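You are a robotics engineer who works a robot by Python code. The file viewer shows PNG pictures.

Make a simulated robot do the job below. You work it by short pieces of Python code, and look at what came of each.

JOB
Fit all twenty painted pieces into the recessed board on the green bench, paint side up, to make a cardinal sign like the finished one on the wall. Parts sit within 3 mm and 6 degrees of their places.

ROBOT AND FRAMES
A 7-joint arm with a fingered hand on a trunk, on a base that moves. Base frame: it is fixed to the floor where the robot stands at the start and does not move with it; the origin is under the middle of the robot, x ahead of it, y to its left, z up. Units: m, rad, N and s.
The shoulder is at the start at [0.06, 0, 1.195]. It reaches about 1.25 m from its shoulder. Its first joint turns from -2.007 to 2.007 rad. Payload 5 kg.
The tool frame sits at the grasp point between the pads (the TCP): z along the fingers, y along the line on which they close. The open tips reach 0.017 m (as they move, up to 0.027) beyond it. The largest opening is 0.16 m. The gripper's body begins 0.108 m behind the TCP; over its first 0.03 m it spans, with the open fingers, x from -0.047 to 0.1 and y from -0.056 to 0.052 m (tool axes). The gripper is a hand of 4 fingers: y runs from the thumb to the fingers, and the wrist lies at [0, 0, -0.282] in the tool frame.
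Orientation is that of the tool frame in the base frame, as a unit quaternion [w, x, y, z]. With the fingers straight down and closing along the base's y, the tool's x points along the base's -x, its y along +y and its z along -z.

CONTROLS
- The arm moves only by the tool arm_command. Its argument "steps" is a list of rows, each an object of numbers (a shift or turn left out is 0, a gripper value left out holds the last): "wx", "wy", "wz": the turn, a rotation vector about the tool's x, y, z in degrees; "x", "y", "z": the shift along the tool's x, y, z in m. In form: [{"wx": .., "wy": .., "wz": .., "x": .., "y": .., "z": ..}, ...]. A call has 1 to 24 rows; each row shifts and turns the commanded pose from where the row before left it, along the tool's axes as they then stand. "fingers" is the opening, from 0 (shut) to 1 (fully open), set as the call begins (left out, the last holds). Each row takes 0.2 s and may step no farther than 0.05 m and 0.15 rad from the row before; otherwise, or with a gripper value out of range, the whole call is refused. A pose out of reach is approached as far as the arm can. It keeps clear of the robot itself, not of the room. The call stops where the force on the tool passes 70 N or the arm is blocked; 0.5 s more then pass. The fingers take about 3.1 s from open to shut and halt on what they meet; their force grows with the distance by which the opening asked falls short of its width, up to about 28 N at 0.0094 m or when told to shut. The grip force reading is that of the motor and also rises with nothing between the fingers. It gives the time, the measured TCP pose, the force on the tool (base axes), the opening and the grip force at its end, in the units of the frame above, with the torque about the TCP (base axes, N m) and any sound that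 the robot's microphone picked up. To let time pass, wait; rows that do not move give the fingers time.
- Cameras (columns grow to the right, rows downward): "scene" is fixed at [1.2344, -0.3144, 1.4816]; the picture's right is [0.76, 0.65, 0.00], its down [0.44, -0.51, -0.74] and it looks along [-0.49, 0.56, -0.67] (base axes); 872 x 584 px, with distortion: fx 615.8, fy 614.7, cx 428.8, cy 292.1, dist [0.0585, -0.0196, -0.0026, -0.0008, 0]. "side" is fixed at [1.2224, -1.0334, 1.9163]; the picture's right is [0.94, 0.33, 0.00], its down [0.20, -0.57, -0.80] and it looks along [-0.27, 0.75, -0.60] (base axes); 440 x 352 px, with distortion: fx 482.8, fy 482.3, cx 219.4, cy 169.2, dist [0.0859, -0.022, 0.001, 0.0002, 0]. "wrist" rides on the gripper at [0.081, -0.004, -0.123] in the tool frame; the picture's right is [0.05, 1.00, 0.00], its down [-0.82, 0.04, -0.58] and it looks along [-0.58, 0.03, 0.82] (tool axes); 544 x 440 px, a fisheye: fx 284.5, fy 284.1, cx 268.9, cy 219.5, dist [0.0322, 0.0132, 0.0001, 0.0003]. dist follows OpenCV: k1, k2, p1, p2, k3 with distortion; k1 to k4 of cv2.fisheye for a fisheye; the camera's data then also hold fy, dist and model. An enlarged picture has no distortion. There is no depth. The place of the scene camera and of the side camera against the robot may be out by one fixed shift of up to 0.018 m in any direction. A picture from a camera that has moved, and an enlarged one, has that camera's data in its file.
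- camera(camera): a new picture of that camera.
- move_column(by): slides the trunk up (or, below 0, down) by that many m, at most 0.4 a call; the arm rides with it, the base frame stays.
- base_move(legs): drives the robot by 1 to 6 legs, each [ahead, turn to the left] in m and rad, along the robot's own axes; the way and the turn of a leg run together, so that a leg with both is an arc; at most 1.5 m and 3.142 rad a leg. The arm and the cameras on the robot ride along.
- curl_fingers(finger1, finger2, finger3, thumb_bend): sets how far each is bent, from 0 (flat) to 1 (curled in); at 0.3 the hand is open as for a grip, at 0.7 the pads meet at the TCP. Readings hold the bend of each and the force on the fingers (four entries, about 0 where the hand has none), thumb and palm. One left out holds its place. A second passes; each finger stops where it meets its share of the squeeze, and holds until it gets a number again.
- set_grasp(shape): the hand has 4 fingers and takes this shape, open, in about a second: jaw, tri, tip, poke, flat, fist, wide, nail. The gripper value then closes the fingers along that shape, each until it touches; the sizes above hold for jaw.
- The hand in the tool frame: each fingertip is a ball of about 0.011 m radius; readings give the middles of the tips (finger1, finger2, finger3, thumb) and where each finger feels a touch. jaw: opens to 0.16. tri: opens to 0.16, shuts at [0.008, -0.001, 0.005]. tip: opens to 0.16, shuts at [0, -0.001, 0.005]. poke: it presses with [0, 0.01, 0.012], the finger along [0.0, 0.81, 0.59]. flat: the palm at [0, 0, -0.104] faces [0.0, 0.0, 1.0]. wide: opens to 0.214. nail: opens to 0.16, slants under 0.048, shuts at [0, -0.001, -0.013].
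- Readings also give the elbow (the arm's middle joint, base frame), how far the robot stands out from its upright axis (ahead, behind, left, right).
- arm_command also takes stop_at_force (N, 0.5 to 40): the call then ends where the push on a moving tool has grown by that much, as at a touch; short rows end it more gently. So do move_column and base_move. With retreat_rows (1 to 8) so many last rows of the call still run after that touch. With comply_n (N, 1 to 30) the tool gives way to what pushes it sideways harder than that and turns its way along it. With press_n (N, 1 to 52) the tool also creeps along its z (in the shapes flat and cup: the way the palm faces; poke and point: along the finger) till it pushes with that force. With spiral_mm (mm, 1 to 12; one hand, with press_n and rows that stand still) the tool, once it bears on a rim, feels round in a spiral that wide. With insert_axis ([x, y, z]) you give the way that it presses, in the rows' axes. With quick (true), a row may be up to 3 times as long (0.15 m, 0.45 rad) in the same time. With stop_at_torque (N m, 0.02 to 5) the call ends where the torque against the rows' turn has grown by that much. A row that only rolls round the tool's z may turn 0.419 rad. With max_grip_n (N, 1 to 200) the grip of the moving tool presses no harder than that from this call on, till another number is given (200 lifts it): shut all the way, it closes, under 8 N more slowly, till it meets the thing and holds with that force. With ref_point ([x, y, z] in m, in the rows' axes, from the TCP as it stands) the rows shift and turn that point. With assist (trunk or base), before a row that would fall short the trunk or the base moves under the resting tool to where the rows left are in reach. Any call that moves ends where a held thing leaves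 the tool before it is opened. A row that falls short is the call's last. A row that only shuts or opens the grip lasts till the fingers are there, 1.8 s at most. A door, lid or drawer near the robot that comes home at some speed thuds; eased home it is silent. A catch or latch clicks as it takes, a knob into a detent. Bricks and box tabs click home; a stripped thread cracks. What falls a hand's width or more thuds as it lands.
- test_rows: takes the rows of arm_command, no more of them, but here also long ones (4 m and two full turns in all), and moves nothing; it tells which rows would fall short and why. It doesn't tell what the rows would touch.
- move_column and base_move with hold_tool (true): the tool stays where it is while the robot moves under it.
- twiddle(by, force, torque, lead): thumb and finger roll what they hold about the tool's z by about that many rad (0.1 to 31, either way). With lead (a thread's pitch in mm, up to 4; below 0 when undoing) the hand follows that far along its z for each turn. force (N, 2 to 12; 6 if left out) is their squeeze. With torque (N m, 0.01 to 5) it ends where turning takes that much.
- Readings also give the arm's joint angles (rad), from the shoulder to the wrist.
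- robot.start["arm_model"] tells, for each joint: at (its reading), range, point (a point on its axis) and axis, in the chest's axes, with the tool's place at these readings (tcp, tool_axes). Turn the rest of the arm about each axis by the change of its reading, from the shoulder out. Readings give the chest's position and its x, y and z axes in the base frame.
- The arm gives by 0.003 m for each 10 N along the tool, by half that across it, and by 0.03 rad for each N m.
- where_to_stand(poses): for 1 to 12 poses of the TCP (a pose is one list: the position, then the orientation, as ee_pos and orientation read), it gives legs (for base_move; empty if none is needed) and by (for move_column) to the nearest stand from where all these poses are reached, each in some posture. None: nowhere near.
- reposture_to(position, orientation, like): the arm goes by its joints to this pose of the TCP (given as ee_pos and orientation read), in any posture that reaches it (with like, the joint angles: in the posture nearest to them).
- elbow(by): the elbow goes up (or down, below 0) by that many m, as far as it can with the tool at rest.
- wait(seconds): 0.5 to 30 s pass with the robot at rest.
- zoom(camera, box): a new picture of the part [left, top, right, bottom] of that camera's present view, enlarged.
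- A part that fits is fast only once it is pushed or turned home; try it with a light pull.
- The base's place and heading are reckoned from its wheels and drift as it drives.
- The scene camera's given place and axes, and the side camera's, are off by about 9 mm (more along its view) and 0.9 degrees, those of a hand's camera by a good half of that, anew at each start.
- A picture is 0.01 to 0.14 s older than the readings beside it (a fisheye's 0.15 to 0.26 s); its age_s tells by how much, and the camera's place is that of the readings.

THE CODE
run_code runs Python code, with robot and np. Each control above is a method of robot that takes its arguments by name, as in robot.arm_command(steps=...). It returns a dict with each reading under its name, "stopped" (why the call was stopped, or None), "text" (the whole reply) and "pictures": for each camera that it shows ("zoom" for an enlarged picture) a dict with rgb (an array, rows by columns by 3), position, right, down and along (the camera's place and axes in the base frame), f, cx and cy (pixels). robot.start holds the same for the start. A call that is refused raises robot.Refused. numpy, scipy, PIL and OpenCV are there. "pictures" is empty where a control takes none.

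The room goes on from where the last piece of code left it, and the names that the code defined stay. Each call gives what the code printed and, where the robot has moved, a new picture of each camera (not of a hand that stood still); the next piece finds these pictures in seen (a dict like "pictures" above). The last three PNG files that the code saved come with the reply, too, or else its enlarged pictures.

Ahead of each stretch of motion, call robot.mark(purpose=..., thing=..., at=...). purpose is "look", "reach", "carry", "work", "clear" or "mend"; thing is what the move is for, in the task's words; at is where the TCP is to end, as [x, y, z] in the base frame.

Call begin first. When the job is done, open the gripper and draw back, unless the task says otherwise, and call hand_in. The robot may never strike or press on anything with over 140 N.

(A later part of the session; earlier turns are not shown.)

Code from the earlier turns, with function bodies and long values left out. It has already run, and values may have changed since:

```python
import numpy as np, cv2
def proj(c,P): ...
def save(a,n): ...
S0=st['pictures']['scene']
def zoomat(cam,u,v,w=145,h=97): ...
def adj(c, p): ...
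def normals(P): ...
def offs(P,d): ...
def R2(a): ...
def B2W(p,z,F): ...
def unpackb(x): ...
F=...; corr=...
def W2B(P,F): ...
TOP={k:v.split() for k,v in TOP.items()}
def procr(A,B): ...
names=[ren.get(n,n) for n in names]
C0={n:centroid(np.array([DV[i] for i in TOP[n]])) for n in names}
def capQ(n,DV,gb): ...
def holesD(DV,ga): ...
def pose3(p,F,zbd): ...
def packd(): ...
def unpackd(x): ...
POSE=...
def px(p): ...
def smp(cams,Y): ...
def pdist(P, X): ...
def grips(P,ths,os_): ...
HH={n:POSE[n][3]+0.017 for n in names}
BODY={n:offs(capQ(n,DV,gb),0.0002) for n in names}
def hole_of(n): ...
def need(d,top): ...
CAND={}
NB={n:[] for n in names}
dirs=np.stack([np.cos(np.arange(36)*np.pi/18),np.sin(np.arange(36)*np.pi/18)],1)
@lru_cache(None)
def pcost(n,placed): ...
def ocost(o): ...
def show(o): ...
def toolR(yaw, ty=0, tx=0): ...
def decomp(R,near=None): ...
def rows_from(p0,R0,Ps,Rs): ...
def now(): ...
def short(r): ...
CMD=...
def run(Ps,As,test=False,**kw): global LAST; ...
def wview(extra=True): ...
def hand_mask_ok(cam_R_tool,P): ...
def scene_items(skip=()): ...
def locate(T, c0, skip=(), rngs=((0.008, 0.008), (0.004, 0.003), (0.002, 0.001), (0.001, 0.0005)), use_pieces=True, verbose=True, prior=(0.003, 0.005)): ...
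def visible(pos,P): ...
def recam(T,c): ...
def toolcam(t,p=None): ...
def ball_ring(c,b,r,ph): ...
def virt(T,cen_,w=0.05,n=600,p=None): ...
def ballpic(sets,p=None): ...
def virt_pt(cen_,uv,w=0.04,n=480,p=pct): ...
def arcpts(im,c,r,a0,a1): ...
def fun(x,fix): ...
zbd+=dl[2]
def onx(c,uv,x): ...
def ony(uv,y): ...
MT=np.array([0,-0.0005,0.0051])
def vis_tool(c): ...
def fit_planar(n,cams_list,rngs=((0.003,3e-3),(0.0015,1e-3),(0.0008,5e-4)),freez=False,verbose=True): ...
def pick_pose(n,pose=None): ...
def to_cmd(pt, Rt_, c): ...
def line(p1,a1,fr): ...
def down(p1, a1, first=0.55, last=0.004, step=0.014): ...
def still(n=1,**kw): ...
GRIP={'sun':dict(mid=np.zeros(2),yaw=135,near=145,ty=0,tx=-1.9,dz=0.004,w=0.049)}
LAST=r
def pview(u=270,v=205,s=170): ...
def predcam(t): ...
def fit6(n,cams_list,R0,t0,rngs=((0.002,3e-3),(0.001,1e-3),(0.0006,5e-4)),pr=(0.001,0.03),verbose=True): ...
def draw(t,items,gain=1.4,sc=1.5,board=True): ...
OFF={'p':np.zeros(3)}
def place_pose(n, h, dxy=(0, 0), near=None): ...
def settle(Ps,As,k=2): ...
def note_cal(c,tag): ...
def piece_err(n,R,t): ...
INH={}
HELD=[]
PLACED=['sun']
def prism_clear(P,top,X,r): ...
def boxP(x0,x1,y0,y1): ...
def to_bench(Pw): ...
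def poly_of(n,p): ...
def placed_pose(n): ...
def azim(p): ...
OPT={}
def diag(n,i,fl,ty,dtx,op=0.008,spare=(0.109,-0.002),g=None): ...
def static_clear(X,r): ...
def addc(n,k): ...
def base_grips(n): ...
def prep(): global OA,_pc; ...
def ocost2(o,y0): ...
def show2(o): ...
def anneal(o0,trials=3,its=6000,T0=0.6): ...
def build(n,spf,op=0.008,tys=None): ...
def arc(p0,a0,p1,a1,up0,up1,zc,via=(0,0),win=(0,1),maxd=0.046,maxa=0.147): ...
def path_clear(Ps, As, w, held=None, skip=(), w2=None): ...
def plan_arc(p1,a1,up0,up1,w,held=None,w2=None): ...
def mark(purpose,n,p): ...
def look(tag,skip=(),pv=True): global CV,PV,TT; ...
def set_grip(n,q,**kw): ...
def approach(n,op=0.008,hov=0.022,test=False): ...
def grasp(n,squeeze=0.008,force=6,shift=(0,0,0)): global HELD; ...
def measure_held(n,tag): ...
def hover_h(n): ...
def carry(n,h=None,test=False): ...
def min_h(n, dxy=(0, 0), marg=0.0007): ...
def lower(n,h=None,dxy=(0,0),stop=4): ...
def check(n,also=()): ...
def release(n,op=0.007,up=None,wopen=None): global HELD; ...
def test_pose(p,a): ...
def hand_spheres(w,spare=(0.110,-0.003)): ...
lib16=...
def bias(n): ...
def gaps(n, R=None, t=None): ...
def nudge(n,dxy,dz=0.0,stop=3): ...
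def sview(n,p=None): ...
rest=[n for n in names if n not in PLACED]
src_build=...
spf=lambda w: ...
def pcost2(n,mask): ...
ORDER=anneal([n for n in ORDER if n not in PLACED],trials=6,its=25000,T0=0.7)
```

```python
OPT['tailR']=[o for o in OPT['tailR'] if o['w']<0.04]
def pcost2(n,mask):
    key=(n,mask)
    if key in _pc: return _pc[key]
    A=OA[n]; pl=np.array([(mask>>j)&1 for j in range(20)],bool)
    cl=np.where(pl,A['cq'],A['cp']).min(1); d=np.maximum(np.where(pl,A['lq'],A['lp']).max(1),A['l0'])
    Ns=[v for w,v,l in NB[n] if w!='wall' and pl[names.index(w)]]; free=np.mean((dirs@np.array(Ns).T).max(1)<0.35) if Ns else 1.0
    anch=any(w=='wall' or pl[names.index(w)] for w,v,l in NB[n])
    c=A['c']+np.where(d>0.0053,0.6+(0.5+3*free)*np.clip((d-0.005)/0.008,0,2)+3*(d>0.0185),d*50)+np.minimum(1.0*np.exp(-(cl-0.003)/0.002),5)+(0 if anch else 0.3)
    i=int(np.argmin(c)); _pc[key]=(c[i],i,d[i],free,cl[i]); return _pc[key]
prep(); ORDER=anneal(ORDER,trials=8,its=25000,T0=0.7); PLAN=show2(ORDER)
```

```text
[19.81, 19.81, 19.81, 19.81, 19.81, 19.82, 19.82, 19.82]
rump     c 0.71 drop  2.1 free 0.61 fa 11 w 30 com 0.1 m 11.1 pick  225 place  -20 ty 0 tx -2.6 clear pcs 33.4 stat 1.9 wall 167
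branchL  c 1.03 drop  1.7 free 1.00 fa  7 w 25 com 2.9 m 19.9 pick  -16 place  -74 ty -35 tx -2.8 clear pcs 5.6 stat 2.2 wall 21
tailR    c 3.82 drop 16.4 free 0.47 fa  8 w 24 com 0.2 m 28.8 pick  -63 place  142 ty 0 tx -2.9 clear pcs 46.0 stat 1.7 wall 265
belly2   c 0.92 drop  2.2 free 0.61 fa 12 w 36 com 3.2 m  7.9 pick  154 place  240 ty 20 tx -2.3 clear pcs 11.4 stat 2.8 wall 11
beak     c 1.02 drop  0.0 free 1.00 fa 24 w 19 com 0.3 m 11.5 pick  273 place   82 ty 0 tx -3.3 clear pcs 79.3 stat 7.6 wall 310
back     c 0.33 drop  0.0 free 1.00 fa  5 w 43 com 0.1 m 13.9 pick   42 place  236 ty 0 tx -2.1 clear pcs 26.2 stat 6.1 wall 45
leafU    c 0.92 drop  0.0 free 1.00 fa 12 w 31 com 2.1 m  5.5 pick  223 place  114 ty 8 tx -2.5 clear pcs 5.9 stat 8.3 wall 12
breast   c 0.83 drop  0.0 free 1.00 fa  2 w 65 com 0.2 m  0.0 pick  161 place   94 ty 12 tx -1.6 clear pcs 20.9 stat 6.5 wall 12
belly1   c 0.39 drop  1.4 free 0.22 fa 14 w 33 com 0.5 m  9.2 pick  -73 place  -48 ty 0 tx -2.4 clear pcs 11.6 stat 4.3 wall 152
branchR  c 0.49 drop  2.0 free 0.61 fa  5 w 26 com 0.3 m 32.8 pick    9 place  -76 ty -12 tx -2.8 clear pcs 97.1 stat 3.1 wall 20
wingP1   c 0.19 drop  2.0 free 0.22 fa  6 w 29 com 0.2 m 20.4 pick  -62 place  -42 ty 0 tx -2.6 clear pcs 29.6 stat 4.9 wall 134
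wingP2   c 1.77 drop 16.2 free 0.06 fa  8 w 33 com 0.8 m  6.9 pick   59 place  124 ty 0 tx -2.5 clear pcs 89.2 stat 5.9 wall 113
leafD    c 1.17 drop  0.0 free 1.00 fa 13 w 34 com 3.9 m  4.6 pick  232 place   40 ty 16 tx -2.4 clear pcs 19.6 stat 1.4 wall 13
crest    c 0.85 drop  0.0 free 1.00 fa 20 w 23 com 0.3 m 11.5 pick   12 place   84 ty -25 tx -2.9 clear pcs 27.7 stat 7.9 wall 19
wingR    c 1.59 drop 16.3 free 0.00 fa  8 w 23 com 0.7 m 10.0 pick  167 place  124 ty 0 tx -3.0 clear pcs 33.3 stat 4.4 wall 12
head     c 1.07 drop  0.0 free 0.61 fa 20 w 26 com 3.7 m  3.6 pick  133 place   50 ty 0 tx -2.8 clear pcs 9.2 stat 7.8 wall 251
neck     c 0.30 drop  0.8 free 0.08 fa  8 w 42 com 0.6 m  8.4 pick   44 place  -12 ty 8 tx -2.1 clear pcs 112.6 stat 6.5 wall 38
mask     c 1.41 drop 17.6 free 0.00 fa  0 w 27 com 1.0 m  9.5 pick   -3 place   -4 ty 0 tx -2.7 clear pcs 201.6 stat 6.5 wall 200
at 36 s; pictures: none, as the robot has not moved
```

```python
n='tailR'; g=grips(BODY[n],np.radians(np.arange(54,74,2)),np.arange(-0.012,0.0121,0.001)); k=np.where((g['w']>0.06)&(g['fa']<21)&(g['com']<0.007))[0]
print(np.round(BODY[n]*1000,1),TOP[n],np.degrees(np.arctan2(*normals(BODY[n]).T[::-1])).round())
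for i in k:
    d,C,j,t=pdist(BODY[n],g['b1'][i]); nn=g['b1'][i]-C[0]
    print(i,round(np.degrees(g['th'][i])),round(g['o'][i]*1000),'fa',round(g['fa'][i]),'com',round(g['com'][i]*1000,1),'m',round(g['m1'][i]*1000,1),round(g['m2'][i]*1000,1),'n1',round(np.degrees(np.arctan2(nn[1],nn[0]))),'w',round(g['w'][i]*1000))
gT=g
pp=B2W(POSE[n][:2],0.82,F)
for y in (212,218,224): print(y,test_pose(pp,[y,0,-1.5]))
```

```text
[[-36.  -21.2]
 [ -5.1 -32.8]
 [ 34.3  34.2]
 [ 18.2  35.8]] ['V16', 'V15', 'V14', 'I8'] [-110.  -30.   84.  136.]
30 54 -9 fa 17 com 6.7 m 0.0 9.4 n1 47 w 79
40 54 -8 fa 17 com 6.1 m 0.0 10.5 n1 52 w 80
41 56 -8 fa 16 com 7.0 m 0.0 8.9 n1 63 w 79
50 54 -7 fa 18 com 5.5 m 0.0 11.5 n1 57 w 80
51 56 -7 fa 17 com 6.4 m 0.0 10.0 n1 68 w 79
60 54 -6 fa 19 com 4.9 m 0.0 12.6 n1 63 w 80
69 72 -6 fa 15 com 6.6 m 2.1 0.0 n1 84 w 73
70 54 -5 fa 20 com 4.3 m 0.0 13.6 n1 68 w 80
77 68 -5 fa 19 com 6.2 m 4.8 2.9 n1 84 w 73
78 70 -5 fa 16 com 6.2 m 2.9 1.3 n1 84 w 73
79 72 -5 fa 14 com 6.2 m 1.1 0.0 n1 84 w 72
87 68 -4 fa 19 com 5.2 m 3.8 3.9 n1 84 w 73
88 70 -4 fa 16 com 5.3 m 1.9 2.3 n1 84 w 73
89 72 -4 fa 14 com 5.3 m 0.1 0.8 n1 84 w 72
97 68 -3 fa 19 com 4.2 m 2.7 4.9 n1 84 w 73
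98 70 -3 fa 16 com 4.3 m 0.9 3.3 n1 84 w 72
99 72 -3 fa 19 com 4.7 m 0.0 1.8 n1 89 w 72
107 68 -2 fa 19 com 3.2 m 1.7 5.9 n1 84 w 73
108 70 -2 fa 17 com 3.3 m 0.0 4.3 n1 85 w 72
117 68 -1 fa 19 com 2.2 m 0.6 6.9 n1 84 w 72
212 every row is in reach
218 every row is in reach
224 every row is in reach
at 36 s; pictures: scene, wrist, side
```

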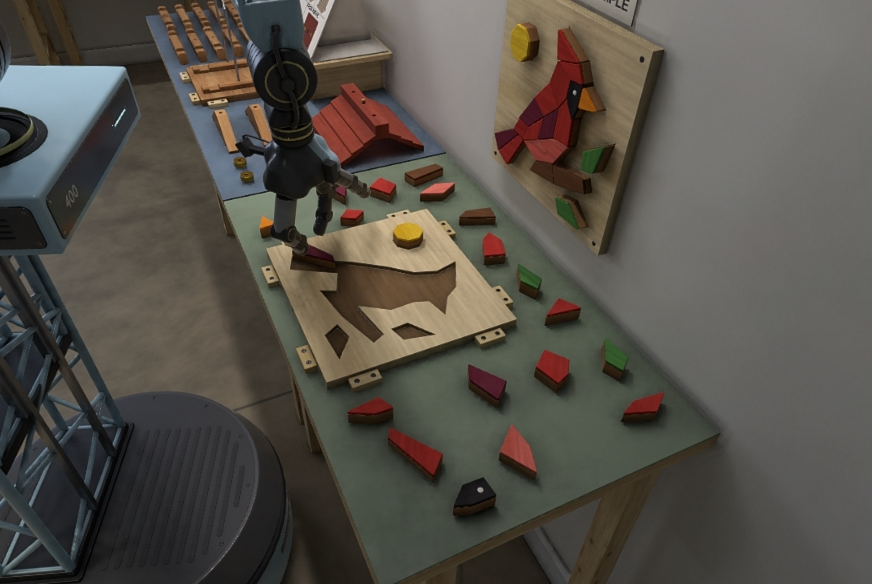

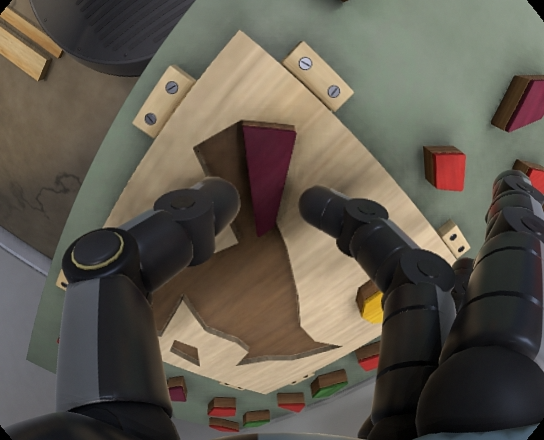

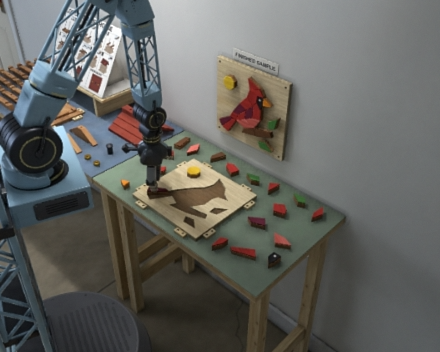

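```python
def add_cand(n,g,i,gc):
    for a in ('th','o','b1','b2','fa','m','m1','m2','j1','j2','com','w'): CAND[n][a]=np.concatenate([CAND[n][a],g[a][i:i+1]])
    CAND[n]['gc']=np.append(CAND[n]['gc'],gc); CAND[n]['dn']=np.hstack([CAND[n]['dn'],np.full((20,1),0.02)]); return len(CAND[n]['gc'])-1
iT=add_cand('tailR',gT,50,0.7)
OPT['tailR']=[o for o in build('tailR',spf) if o['i']==iT]
prep(); ORDER=anneal(['tailR']+[n for n in ORDER if n!='tailR'],trials=8,its=25000,T0=0.5); PLAN=show2(ORDER)
```

```text
[19.36, 19.36, 20.06, 20.06, 20.06, 20.26, 20.78, 20.88]
leafU    c 0.92 drop  0.0 free 1.00 fa 12 w 31 com 2.1 m  5.5 pick  223 place  114 ty 8 tx -2.5 clear pcs 5.9 stat 8.3 wall 12
branchR  c 0.58 drop  2.0 free 1.00 fa  5 w 26 com 0.3 m 32.8 pick    9 place  -76 ty -12 tx -2.8 clear pcs 7.9 stat 3.1 wall 20
branchL  c 1.03 drop  1.7 free 0.61 fa  7 w 25 com 2.9 m 19.9 pick  -16 place  -74 ty -35 tx -2.8 clear pcs 5.6 stat 2.2 wall 21
breast   c 0.83 drop  0.0 free 1.00 fa  2 w 65 com 0.2 m  0.0 pick  161 place   94 ty 12 tx -1.6 clear pcs 20.9 stat 6.5 wall 12
leafD    c 1.17 drop  0.0 free 1.00 fa 13 w 34 com 3.9 m  4.6 pick  232 place   40 ty 16 tx -2.4 clear pcs 19.6 stat 1.4 wall 13
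crest    c 0.85 drop  0.0 free 1.00 fa 20 w 23 com 0.3 m 11.5 pick   12 place   84 ty -25 tx -2.9 clear pcs 27.7 stat 7.9 wall 19
head     c 1.07 drop  0.0 free 0.61 fa 20 w 26 com 3.7 m  3.6 pick  133 place   50 ty 0 tx -2.8 clear pcs 9.2 stat 7.8 wall 251
mask     c 0.03 drop  0.0 free 0.28 fa  0 w 27 com 1.0 m  9.5 pick   -3 place   -4 ty 0 tx -2.7 clear pcs 18.3 stat 6.5 wall 200
tailR    c 1.15 drop  2.0 free 0.61 fa 18 w 80 com 5.5 m  0.0 pick   29 place  234 ty 0 tx -1.3 clear pcs 11.2 stat 3.0 wall 249
rump     c 0.71 drop  2.1 free 0.61 fa 11 w 30 com 0.1 m 11.1 pick  225 place  -20 ty 0 tx -2.6 clear pcs 33.4 stat 1.9 wall 167
belly2   c 0.91 drop  2.2 free 0.61 fa 12 w 36 com 3.2 m  7.9 pick  154 place  240 ty 20 tx -2.3 clear pcs 75.2 stat 2.8 wall 11
beak     c 1.02 drop  0.0 free 0.61 fa 24 w 19 com 0.3 m 11.5 pick  273 place   82 ty 0 tx -3.3 clear pcs 79.3 stat 7.6 wall 310
wingP2   c 0.45 drop  0.0 free 0.61 fa  8 w 33 com 0.8 m  6.9 pick   59 place  124 ty -8 tx -2.5 clear pcs 6.9 stat 5.6 wall 114
back     c 0.33 drop  0.0 free 0.61 fa  5 w 43 com 0.1 m 13.9 pick   42 place  236 ty 0 tx -2.1 clear pcs 70.4 stat 6.1 wall 45
neck     c 1.94 drop 17.2 free 0.08 fa  9 w 43 com 0.3 m 11.9 pick  116 place   60 ty 0 tx -2.1 clear pcs 29.7 stat 6.8 wall 26
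wingP1   c 0.38 drop  3.1 free 0.22 fa 10 w 28 com 2.8 m 16.5 pick  -64 place  -44 ty 0 tx -2.7 clear pcs 47.6 stat 4.9 wall 135
belly1   c 2.56 drop 17.2 free 0.19 fa 14 w 33 com 0.5 m  9.2 pick  107 place  132 ty 0 tx -2.4 clear pcs 30.1 stat 4.3 wall 103
wingR    c 1.59 drop 16.3 free 0.00 fa  8 w 23 com 0.7 m 10.0 pick  167 place  124 ty 0 tx -3.0 clear pcs 207.5 stat 4.4 wall 12
at 36 s; pictures: none, as the robot has not moved
```

```python
def opts(n):
    for j,o in enumerate(OPT[n]): print(j,n,round(o['ypick']),round(o['yplace']),o['ty'],round(o['tx'],1),'c',round(o['c'],2),'l0',round(o['l0']*1000,1),'cs',round(o['cs']*1000,1),[(names[j],round(float(v)*1000,1)) for j,v in enumerate(o['cp']) if v<0.008],[(names[j],round(float(v)*1000,1)) for j,v in enumerate(o['lq']) if v>0.003])
opts('tailR')
for i in (87,97): 
    j=add_cand('tailR',gT,i,0.8)
OPT['tailR']=[o for o in build('tailR',spf) if o['i']>=iT and o['ypick']>100]; opts('tailR')
```

```text
0 tailR 209 54 0 -1.3 c 1.26 l0 2.8 cs 3.0 [('head', -4.8)] [('belly2', 13.0), ('wingR', 18.4), ('wingP1', 4.8), ('back', 5.2), ('wingP2', 5.4), ('rump', 16.4)]
1 tailR 209 54 8 -1.3 c 1.33 l0 2.8 cs 2.7 [('head', -4.2)] [('belly2', 13.0), ('wingR', 18.7), ('wingP1', 9.0), ('back', 9.5), ('rump', 15.5)]
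2 tailR 209 54 -8 -1.3 c 1.36 l0 2.8 cs 2.0 [('head', -5.3)] [('belly2', 12.9), ('wingR', 18.7), ('belly1', 7.4), ('wingP2', 9.6), ('rump', 15.9)]
3 tailR 29 234 0 -1.3 c 1.03 l0 2.0 cs 3.0 [('mask', -2.6), ('head', -5.5)] [('belly2', 14.3), ('wingR', 19.1), ('rump', 16.5)]
4 tailR 29 234 8 -1.3 c 1.11 l0 2.0 cs 2.7 [('mask', 0.0), ('head', -6.3)] [('belly2', 14.4), ('wingR', 19.4), ('rump', 16.6)]
5 tailR 29 234 -8 -1.3 c 1.11 l0 2.0 cs 2.7 [('mask', -3.9), ('head', -4.8)] [('belly2', 14.2), ('wingR', 19.4), ('rump', 15.4)]
0 tailR 209 54 0 -1.3 c 1.26 l0 2.8 cs 3.0 [('head', -4.8)] [('belly2', 13.0), ('wingR', 18.4), ('wingP1', 4.8), ('back', 5.2), ('wingP2', 5.4), ('rump', 16.4)]
1 tailR 209 54 8 -1.3 c 1.33 l0 2.8 cs 2.7 [('head', -4.2)] [('belly2', 13.0), ('wingR', 18.7), ('wingP1', 9.0), ('back', 9.5), ('rump', 15.5)]
2 tailR 209 54 -8 -1.3 c 1.36 l0 2.8 cs 2.0 [('head', -5.3)] [('belly2', 12.9), ('wingR', 18.7), ('belly1', 7.4), ('wingP2', 9.6), ('rump', 15.9)]
at 36 s; pictures: none, as the robot has not moved
```

```python
exec(src_build.replace("def build(","def build2(").replace("(ypick-az+172)%360-172","(ypick-az+165)%360-165").replace("rel>178","rel>190"))
g2=grips(BODY['tailR'],np.radians([67.]),np.array([-0.0042])); print({k:np.round(v,4) for k,v in g2.items()})
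j=add_cand('tailR',g2,0,0.6)
bg=base_grips; base_grips=lambda n:[j]
OPT['tailR']=build2('tailR',spf); base_grips=bg; opts('tailR')
prep(); ORDER=anneal(['tailR','rump','branchL','belly2','beak','back','leafU','breast','belly1','branchR','wingP1','wingP2','leafD','crest','wingR','head','neck','mask'],trials=6,its=25000,T0=0.4); PLAN=show2(ORDER)
```

```text
{'th': array([1.1694]), 'o': array([-0.0042]), 'b1': array([[0.0242, 0.0463]]), 'b2': array([[-0.0131, -0.0415]]), 'fa': array([20.1934]), 'm': array([0.0044]), 'm1': array([0.0049]), 'm2': array([0.0044]), 'j1': array([2]), 'j2': array([0]), 'com': array([0.0053]), 'w': array([0.0734])}
0 tailR 222 67 0 -1.4 c 1.16 l0 2.8 cs 2.8 [] [('wingR', 3.9), ('wingP1', 4.6), ('back', 4.1), ('wingP2', 3.6), ('rump', 16.5)]
1 tailR 222 67 8 -1.4 c 1.24 l0 2.8 cs 2.5 [] [('rump', 16.8)]
2 tailR 222 67 -8 -1.4 c 1.24 l0 2.8 cs 2.5 [] [('wingR', 8.3), ('wingP1', 8.8), ('back', 8.5), ('wingP2', 8.4), ('rump', 16.8)]
3 tailR 42 247 0 -1.4 c 0.94 l0 2.0 cs 2.8 [('belly1', -3.2), ('mask', -5.4)] [('rump', 17.4)]
4 tailR 42 247 8 -1.4 c 1.01 l0 2.0 cs 2.5 [('belly1', -7.4), ('mask', -1.4)] [('rump', 17.7)]
5 tailR 42 247 -8 -1.4 c 1.01 l0 2.0 cs 2.5 [('belly1', 1.1), ('mask', -9.2)] [('rump', 17.7)]
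[17.75, 17.75, 17.75, 17.75, 17.75, 17.75]
tailR    c 1.32 drop  2.8 free 0.61 fa 20 w 73 com 5.3 m  4.4 pick  222 place   67 ty 0 tx -1.4 clear pcs 11.3 stat 2.8 wall 273
rump     c 0.71 drop  2.1 free 0.61 fa 11 w 30 com 0.1 m 11.1 pick  225 place  -20 ty 0 tx -2.6 clear pcs 33.4 stat 1.9 wall 167
branchL  c 1.03 drop  1.7 free 1.00 fa  7 w 25 com 2.9 m 19.9 pick  -16 place  -74 ty -35 tx -2.8 clear pcs 5.6 stat 2.2 wall 21
belly2   c 0.92 drop  2.2 free 0.61 fa 12 w 36 com 3.2 m  7.9 pick  154 place  240 ty 20 tx -2.3 clear pcs 11.4 stat 2.8 wall 11
beak     c 1.02 drop  0.0 free 1.00 fa 24 w 19 com 0.3 m 11.5 pick  273 place   82 ty 0 tx -3.3 clear pcs 79.3 stat 7.6 wall 310
back     c 0.33 drop  0.0 free 1.00 fa  5 w 43 com 0.1 m 13.9 pick   42 place  236 ty 0 tx -2.1 clear pcs 26.2 stat 6.1 wall 45
leafU    c 0.92 drop  0.0 free 1.00 fa 12 w 31 com 2.1 m  5.5 pick  223 place  114 ty 8 tx -2.5 clear pcs 5.9 stat 8.3 wall 12
breast   c 0.83 drop  0.0 free 1.00 fa  2 w 65 com 0.2 m  0.0 pick  161 place   94 ty 12 tx -1.6 clear pcs 20.9 stat 6.5 wall 12
belly1   c 0.39 drop  1.4 free 0.22 fa 14 w 33 com 0.5 m  9.2 pick  -73 place  -48 ty 0 tx -2.4 clear pcs 11.6 stat 4.3 wall 152
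branchR  c 0.49 drop  2.0 free 0.61 fa  5 w 26 com 0.3 m 32.8 pick    9 place  -76 ty -12 tx -2.8 clear pcs 97.1 stat 3.1 wall 20
wingP1   c 0.19 drop  2.0 free 0.22 fa  6 w 29 com 0.2 m 20.4 pick  -62 place  -42 ty 0 tx -2.6 clear pcs 29.6 stat 4.9 wall 134
wingP2   c 1.77 drop 16.2 free 0.06 fa  8 w 33 com 0.8 m  6.9 pick   59 place  124 ty 0 tx -2.5 clear pcs 89.2 stat 5.9 wall 113
leafD    c 1.17 drop  0.0 free 1.00 fa 13 w 34 com 3.9 m  4.6 pick  232 place   40 ty 16 tx -2.4 clear pcs 19.6 stat 1.4 wall 13
crest    c 0.85 drop  0.0 free 1.00 fa 20 w 23 com 0.3 m 11.5 pick   12 place   84 ty -25 tx -2.9 clear pcs 27.7 stat 7.9 wall 19
wingR    c 1.59 drop 16.3 free 0.00 fa  8 w 23 com 0.7 m 10.0 pick  167 place  124 ty 0 tx -3.0 clear pcs 33.3 stat 4.4 wall 12
head     c 1.07 drop  0.0 free 0.61 fa 20 w 26 com 3.7 m  3.6 pick  133 place   50 ty 0 tx -2.8 clear pcs 9.2 stat 7.8 wall 251
neck     c 0.30 drop  0.8 free 0.08 fa  8 w 42 com 0.6 m  8.4 pick   44 place  -12 ty 8 tx -2.1 clear pcs 112.6 stat 6.5 wall 38
mask     c 1.41 drop 17.6 free 0.00 fa  0 w 27 com 1.0 m  9.5 pick   -3 place   -4 ty 0 tx -2.7 clear pcs 201.6 stat 6.5 wall 200
at 36 s; pictures: none, as the robot has not moved
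```

```python
set_grip('tailR',PLAN['tailR'])
OFF['p']=np.array([-0.001,-0.0005,-0.0008])
approach('tailR',test=True); approach('tailR')
```

```text
path rows 14 clear low 19.5 wall 230.2 ((0, 0), 0)
14 every row is in reach
fingertips at the last pose, as now bent (base frame): [[0.832, -0.063, 0.861], [0.916, -0.004, 0.838], [0.813, -0.006, 0.862], [0.966, 0.013, 0.839]]
path rows 14 clear low 19.5 wall 230.2 ((0, 0), 0)
t 39.5 stop None ee [0.9413, 0.0041, 0.8427] F [0.4, 0.1, -0.2] w 0.081 gf 0.0 ff [0.0, 0.1, 0.1, 0.0, 0.0, 0.0] tips [0.0002, 0.0511, 0.0059] [-0.0003, -0.0524, 0.0037] q [0.881, 0.81, 0.473, 2.0, -0.71, 0.532, -2.553] trunk [-0.55, 0.44]
  err mm [ 0.6 -0.5 -1.1] deg [-0.09  0.03 -0.3 ]
locate [-1.3  0.  -1.3  1.1  4.6 -1.8] {'belly1': (19, 1.13), 'mask': (38, 0.71), 'head': (18, 0.41), 'wingP1': (11, 0.23), 'board': (41, 0.07)}
tailR hover vis-cmd [-2.67 -0.29 -1.84] [-0.1   0.14 -0.23]
tailR moved mm [ 0.14 -0.32  0.62] deg -0.0 edges [[18, 48, 7, 49]] res 0.12
at 40 s; pictures: scene, wrist, side, a.png
```

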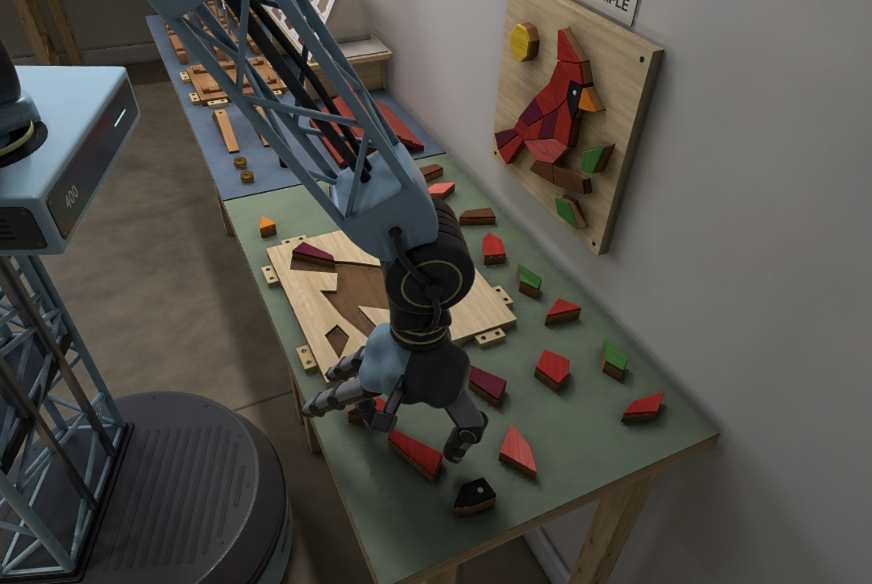

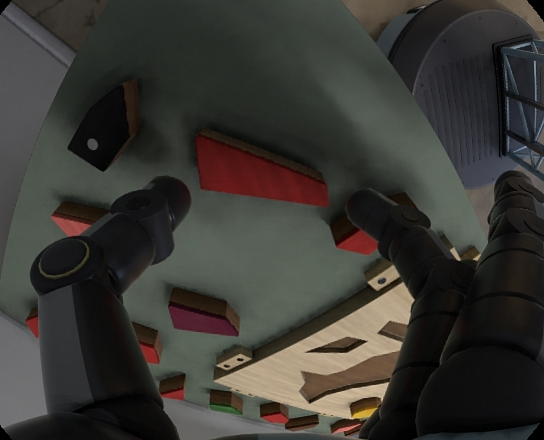

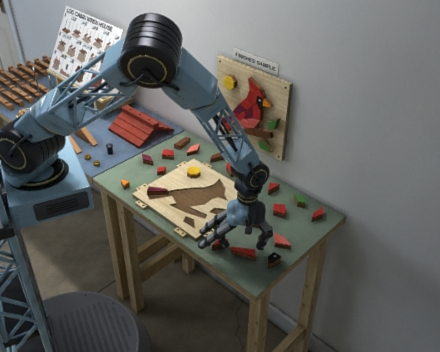

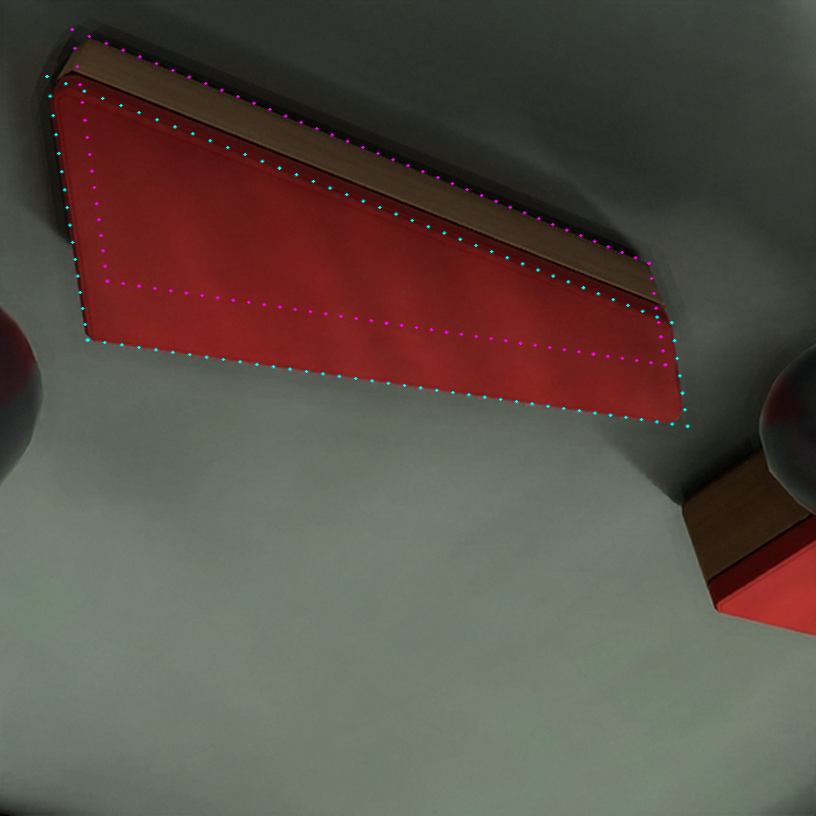

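```python
lib17=r'''
def grip_err(n):
    g=GRIP[n]; pv,Rv=vis_tool(CV); pt,at=pick_pose(n); e=toolR(at[0]).T@((pv+Rv@MT)-(pt+toolR(*at)@MT)); print('grip error mm (x side, y along pinch, z down)',(e*1000).round(2),'deg',(decomp(Rv,at[0])-at).round(2)); return e
def grasp(n,squeeze=0.008,force=5,shift=(0,0,0),pre=False,tol=(0.0012,0.0025,0.0012)):
    global HELD
    g=GRIP[n]; pt,at=pick_pose(n); pt=pt+toolR(at[0])@np.array(shift); p1,a1=to_cmd(pt,toolR(*at),CV); print('step mm',((p1-CMD['p'])*1000).round(1))
    Ps,As=down(p1,a1,first=0.35,last=0.003,step=0.007)
    r=run(*(settle(Ps,As) if pre else (Ps,As)),stop_at_force=5)
    if r['stopped']: return False
    if pre:
        look(n+' around',skip=(n,)); POSE[n]=fit_planar(n,[recam([PV]+TT,CV)]); e=grip_err(n)-np.array(shift)
        if (np.abs(e)>tol).any(): print('outside tolerance'); return False
    return close(n,squeeze,force)
def close(n,squeeze=0.008,force=5,corr=None):
    global HELD
    g=GRIP[n]
    if corr is not None: run(*line(CMD['p']-toolR(CMD['a'][0])@np.array(corr),CMD['a'],[1]),stop_at_force=5)
    r=still(2,fingers=(g['w']-squeeze)/0.16,max_grip_n=force); print('bend',r['bend'],r['fingertips'],r.get('touch'))
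    look(n+' grip',skip=(n,)); cams=[recam([PV]+TT,CV)]; POSE[n]=fit_planar(n,cams,rngs=((0.005,5e-3),(0.003,3e-3),(0.0015,1e-3),(0.0008,5e-4))); pv,Rv=vis_tool(CV)
    Rp,tp=fit6(n,cams,*pose3(POSE[n],F,zbd),pr=(0.003,0.003,0.001,0.004,0.004,0.1)); INH[n]=(Rv.T@Rp,Rv.T@(tp-pv)); HELD=[n]
    tips=np.array(r['fingertips']); B=(pv+tips[[1,3]]@Rv.T-tp)@Rp; print('balls in piece frame mm',(B*1000).round(1).tolist()); grip_err(n)
    save(draw(recam([PV],CV)[0],[(n,Rp,tp)],sc=1.5),'a.png'); return True
'''
open('lib.py','a').write(lib17); exec(lib17)
print(grasp('tailR',pre=True))
```

```text
step mm [  1.7  -0.6 -20.3]
t 41.0 stop None ee [0.9415, 0.0036, 0.823] F [1.0, 0.1, 0.4] w 0.081 gf 0.0 ff [0.0, 0.0, 0.1, 0.0, 0.0, 0.0] tips [0.0002, 0.0511, 0.0059] [-0.0003, -0.0524, 0.0037] q [0.864, 0.84, 0.447, 1.997, -0.738, 0.494, -2.539] trunk [-0.55, 0.44]
  err mm [-0.8 -0.5 -0.5] deg [0.23 0.33 0.07]
locate [ 0.2 -0.2 -0.5  5.8  2.9  5.6] {'head': (20, 0.29), 'mask': (39, 0.32), 'belly1': (12, 0.61), 'board': (12, 0.04)}
tailR around vis-cmd [-3.18  0.02 -1.81] [ 0.33  0.37 -0.06]
tailR moved mm [-0.11  0.11 -0.3 ] deg 0.09 edges [[18, 48, 7, 49]] res 0.14
grip error mm (x side, y along pinch, z down) [-0.33  0.35 -0.33] deg [0.33 0.22 0.18]
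t 42.5 stop None ee [0.9415, 0.0036, 0.8232] F [-0.2, 0.0, 0.6] w 0.0689 gf 5.1 ff [0.0, 4.6, 0.0, 0.0, 4.6, 0.0] tips [0.0003, 0.0448, 0.0055] [-0.0002, -0.0481, 0.004] q [0.864, 0.84, 0.447, 1.997, -0.738, 0.494, -2.539] trunk [-0.55, 0.44]
  err mm [-0.8 -0.5 -0.3] deg [0.23 0.33 0.07]
bend [0.16, 0.53, 0.17, 0.53] [[0.0295, 0.1081, -0.0029], [0.0003, 0.0448, 0.0055], [-0.0301, 0.1073, -0.0017], [-0.0002, -0.0481, 0.004]] [None, [-0.002, 0.0372, 0.0063], None, [0.0008, -0.0373, 0.0037]]
locate [ 0.8 -0.3 -0.5  6.7  2.4  6.1] {'head': (17, 0.14), 'mask': (40, 0.26), 'belly1': (12, 1.03), 'board': (10, 0.08)}
tailR grip vis-cmd [-3.08  0.27 -1.77] [ 0.36  0.41 -0.01]
tailR moved mm [-0.65 -0.73  0.52] deg -0.1 edges [[17, 48, 3, 49]] res 0.14
tailR fit6 mm [-0.   -0.02  0.02] deg [ 0.04 -0.06 -0.02] edges [[23, 72, 4, 73]] res 0.12
balls in piece frame mm [[22.9, 43.4, -1.2], [-12.2, -42.7, -1.7]]
grip error mm (x side, y along pinch, z down) [-0.63 -0.79  0.16] deg [0.46 0.26 0.22]
True
at 43 s; pictures: scene, wrist, side, a.png
```

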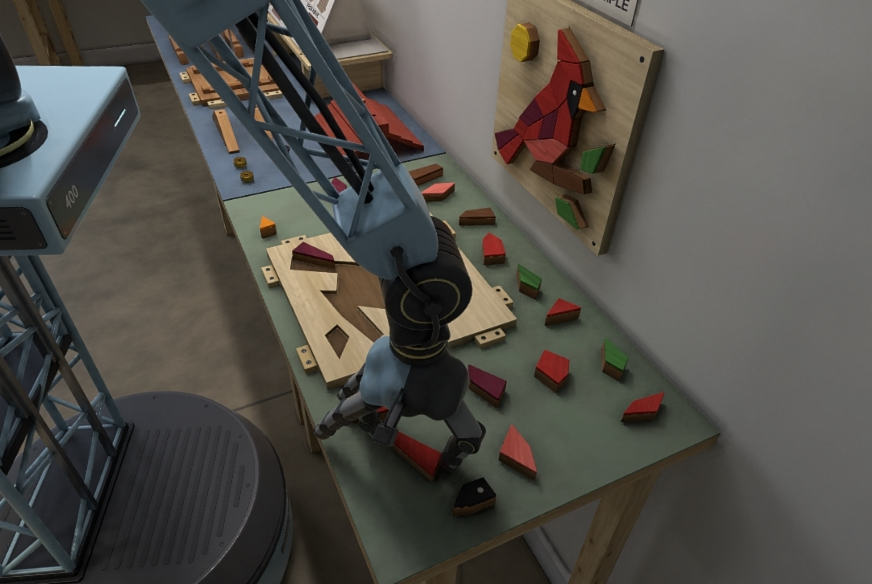

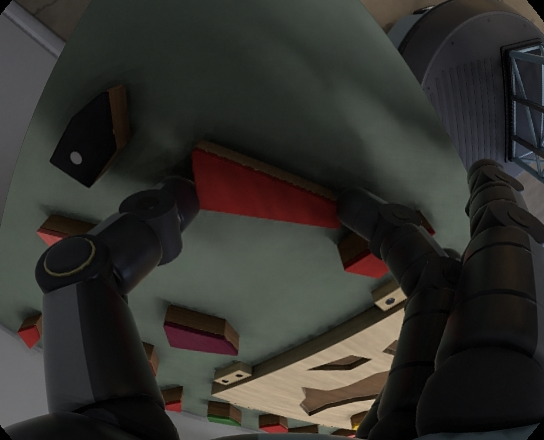

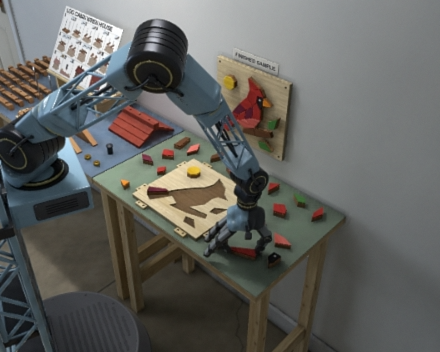

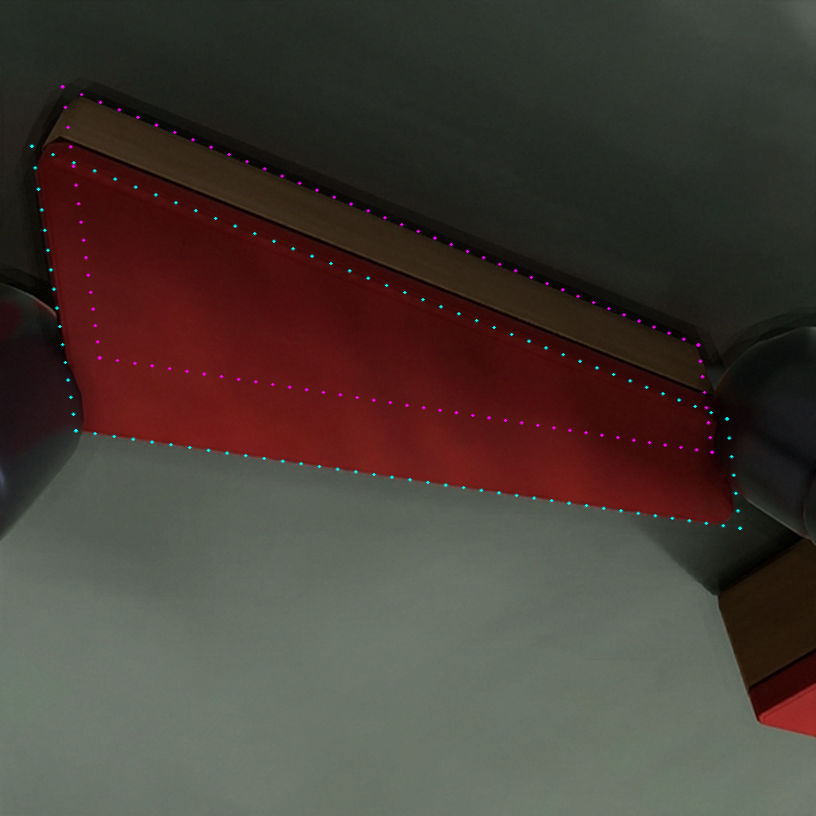

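```python
OFF['p']=np.array([-0.0018,0.0,-0.001])
carry('tailR',test=True); carry('tailR'); min_h('tailR'); gaps('tailR'); print(bias('tailR'))
```

```text
path rows 22 clear low 18.1 wall 227.3 ((0, 0), 0)
22 every row is in reach
fingertips at the last pose, as now bent (base frame): [[0.644, 0.248, 0.862], [0.619, 0.183, 0.852], [0.685, 0.203, 0.862], [0.552, 0.119, 0.852]]
path rows 22 clear low 18.1 wall 227.3 ((0, 0), 0)
t 47.8 stop None ee [0.5857, 0.1526, 0.8562] F [0.4, -0.3, 0.7] w 0.0685 gf 4.4 ff [0.0, 4.3, 0.0, 0.0, 4.4, 0.0] tips [0.0003, 0.0448, 0.0055] [-0.0003, -0.0469, 0.0042] q [-0.272, 0.555, -0.056, 2.531, 0.478, 0.042, -0.215] trunk [-0.55, 0.44]
  err mm [-1.1  0.2 -1. ] deg [-0.06  0.13  0.11]
locate [-1.4  0.2  0.  -2.1 -0.   8.6] {'beak': (18, 0.43), 'board': (347, 0.11)}
tailR over vis-cmd [-2.76  0.41 -0.87] [0.5  0.09 0.08]
tailR fit6 mm [ 0.18 -0.37 -0.35] deg [-0.9  -0.17 -0.27] edges [[23, 72, 5, 73]] res 0.08
tailR off mm top [-0.71 -0.35] bottom [-0.53 -0.63] over floor 24.9 tilt/yaw [-0.87 -0.58  0.23]
lift needed {'board': 5.0, 'cleat': 2.3, 'tailP': 7.7}
gaps {'wall': -0.28, 'tailP': 1.32}
[-0.20666629 -0.32505532]
at 48 s; pictures: scene, wrist, side, a.png
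```

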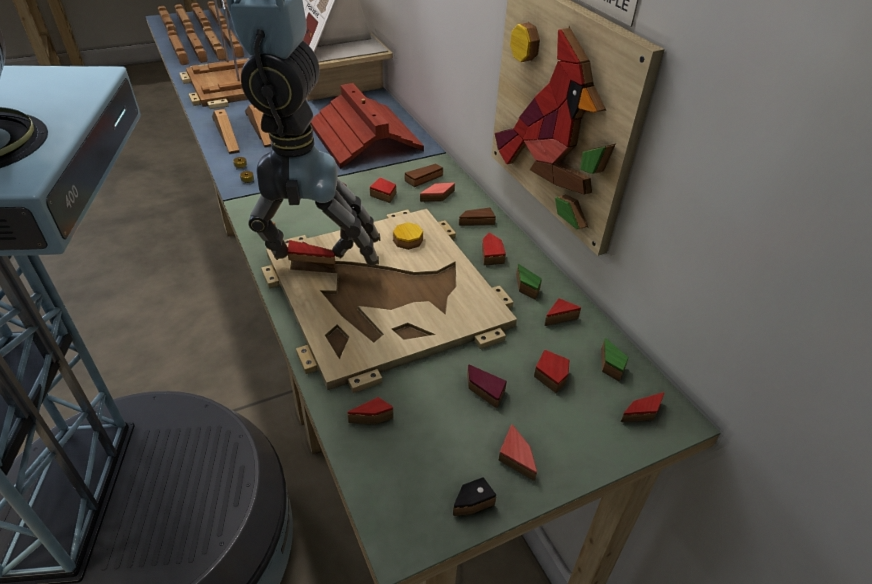

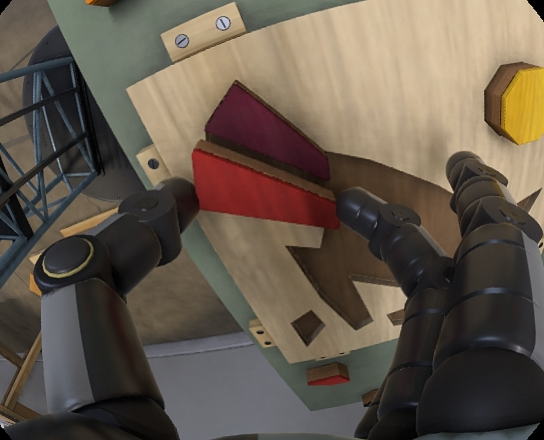

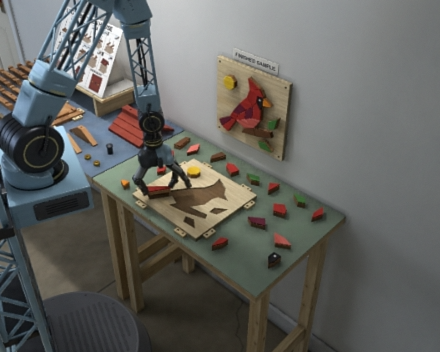

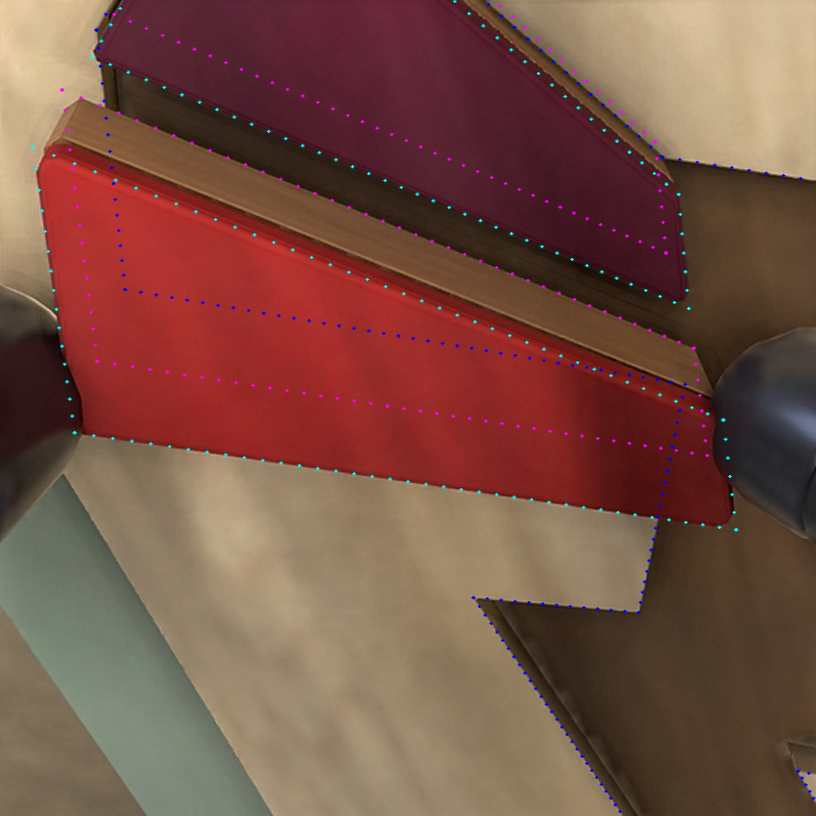

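```python
lib18=r'''
def sview_at(P): return adj(zoomat('scene',*proj(adj(S0,corr['S']),P)),corr['S'])
def measure_held(n,tag,again=False):
    global SV
    if not again: look(n+' '+tag)
    pv,Rv=vis_tool(CV); R0,t0=Rv@INH[n][0],pv+Rv@INH[n][1]; SV=sview_at(t0)
    R0,t0=fit6(n,[recam([PV]+TT,CV)],R0,t0,pr=(0.0005,0.01),verbose=again is False and tag=='over')
    Rp,tp=fit6(n,[recam([PV]+TT,CV),[SV]],R0,t0,rngs=((0.001,1e-3),(0.0006,4e-4)),pr=(0.0005,0.01)); piece_err(n,Rp,tp); INH[n]=(Rv.T@Rp,Rv.T@(tp-pv))
    it=[(n,Rp,tp)]+[(m,*pose3(POSE[m],F,zbd)) for m in PLACED if np.linalg.norm(C0[m]-C0[n])<0.07]
    a=draw(recam([PV],CV)[0],it,sc=1.5); b=draw(SV,it[:1],sc=1.4)[:816,200:1020]; save(np.hstack([a[:len(b)],b]),'a.png')
'''
open('lib.py','a').write(lib18); exec(lib18)
measure_held('tailR','over',again=True); gaps('tailR'); min_h('tailR')
```

```text
tailR fit6 mm [0.   0.12 0.25] deg [ 0.18  0.63 -0.26] edges [[23, 72, 5, 73], [22, 72, 7, 73]] res 0.09
tailR off mm top [-0.69 -0.37] bottom [-0.53 -0.73] over floor 24.84 tilt/yaw [-1.11 -0.49  0.09]
gaps {'wall': -0.31, 'tailP': 1.42}
lift needed {'board': 5.1, 'cleat': 2.5, 'tailP': 7.4}
at 48 s; pictures: a.png
```

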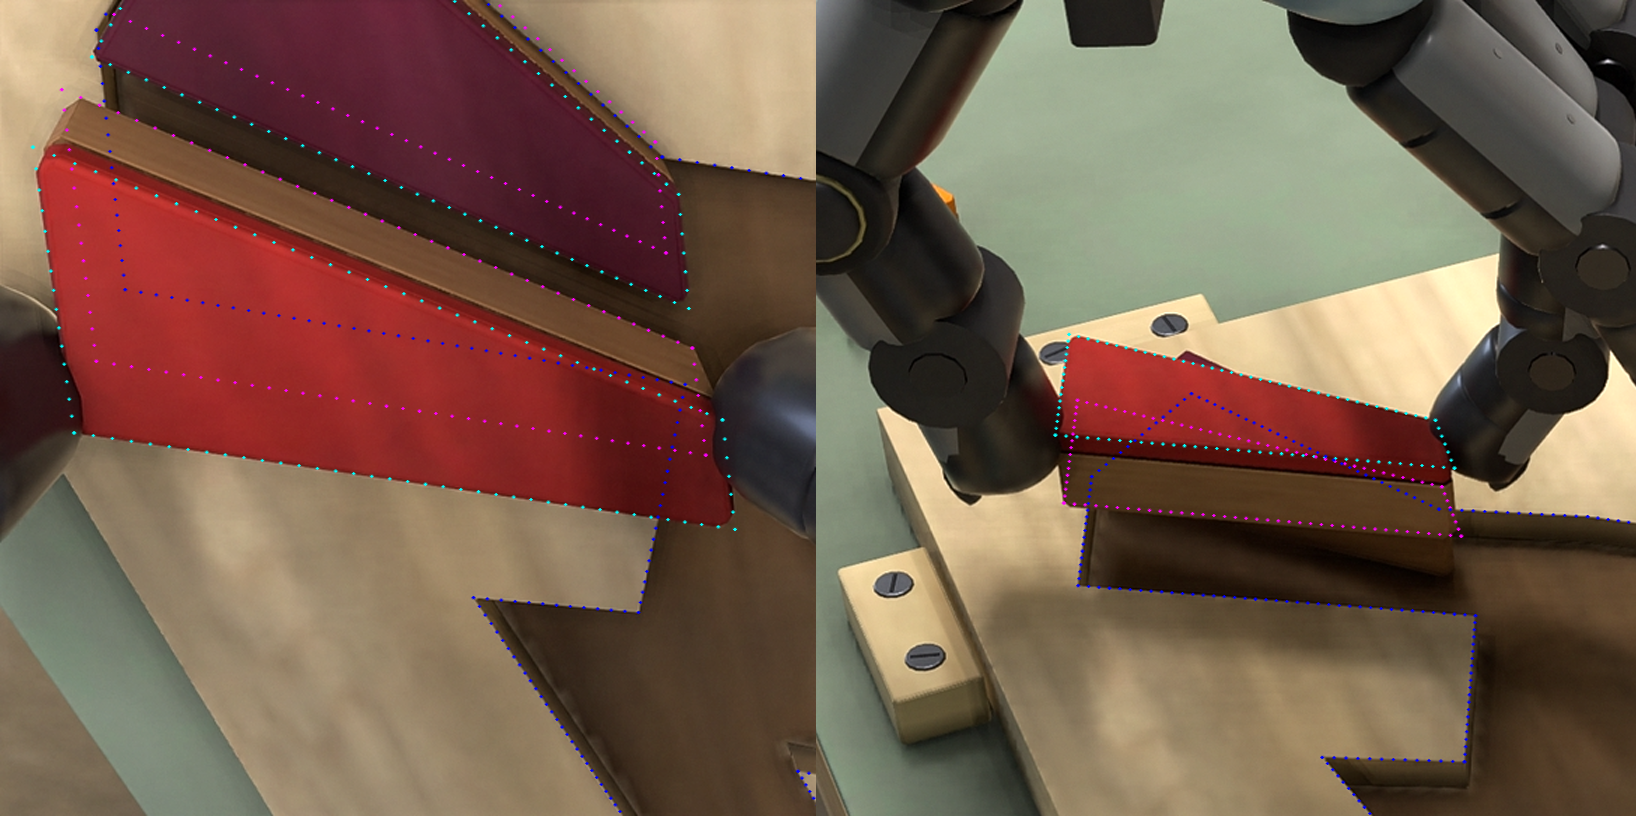

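```python
r=lower('tailR',h=0.009,dxy=(-0.00005,0.0004),stop=3); gaps('tailR')
```

```text
lift needed {'board': 5.1, 'cleat': 1.9, 'tailP': 6.9}
step mm [  0.9    0.35 -15.85] deg [-0.12 -0.88 -0.84]
t 49.4 stop None ee [0.5876, 0.1525, 0.8405] F [-0.7, -0.5, -0.1] w 0.0685 gf 5.3 ff [0.0, 4.2, 0.0, 0.0, 4.3, 0.1] tips [0.0003, 0.0448, 0.0055] [-0.0003, -0.0469, 0.0042] q [-0.175, 0.599, 0.035, 2.536, 0.469, -0.038, -0.229] trunk [-0.55, 0.44]
  err mm [-0.1 -0.3 -0.8] deg [ 0.04  0.   -0.24]
mean F [0.12, -0.28, -0.31]
locate [ 0.4 -0.9 -1.   0.7 -2.5  1.2] {'beak': (13, 0.08), 'board': (262, 0.13)}
tailR down vis-cmd [-2.06 -0.32 -1.78] [ 0.07  0.07 -0.13]
tailR fit6 mm [-0.    0.07  0.16] deg [ 0.17  0.34 -0.12] edges [[23, 72, 6, 73], [23, 72, 7, 55]] res 0.09
tailR off mm top [0.88 0.09] bottom [0.89 0.22] over floor 8.13 tilt/yaw [ 0.38 -0.   -0.38]
gaps {'wall': -0.38, 'tailP': 1.52}
at 49 s; pictures: scene, wrist, side, a.png
```

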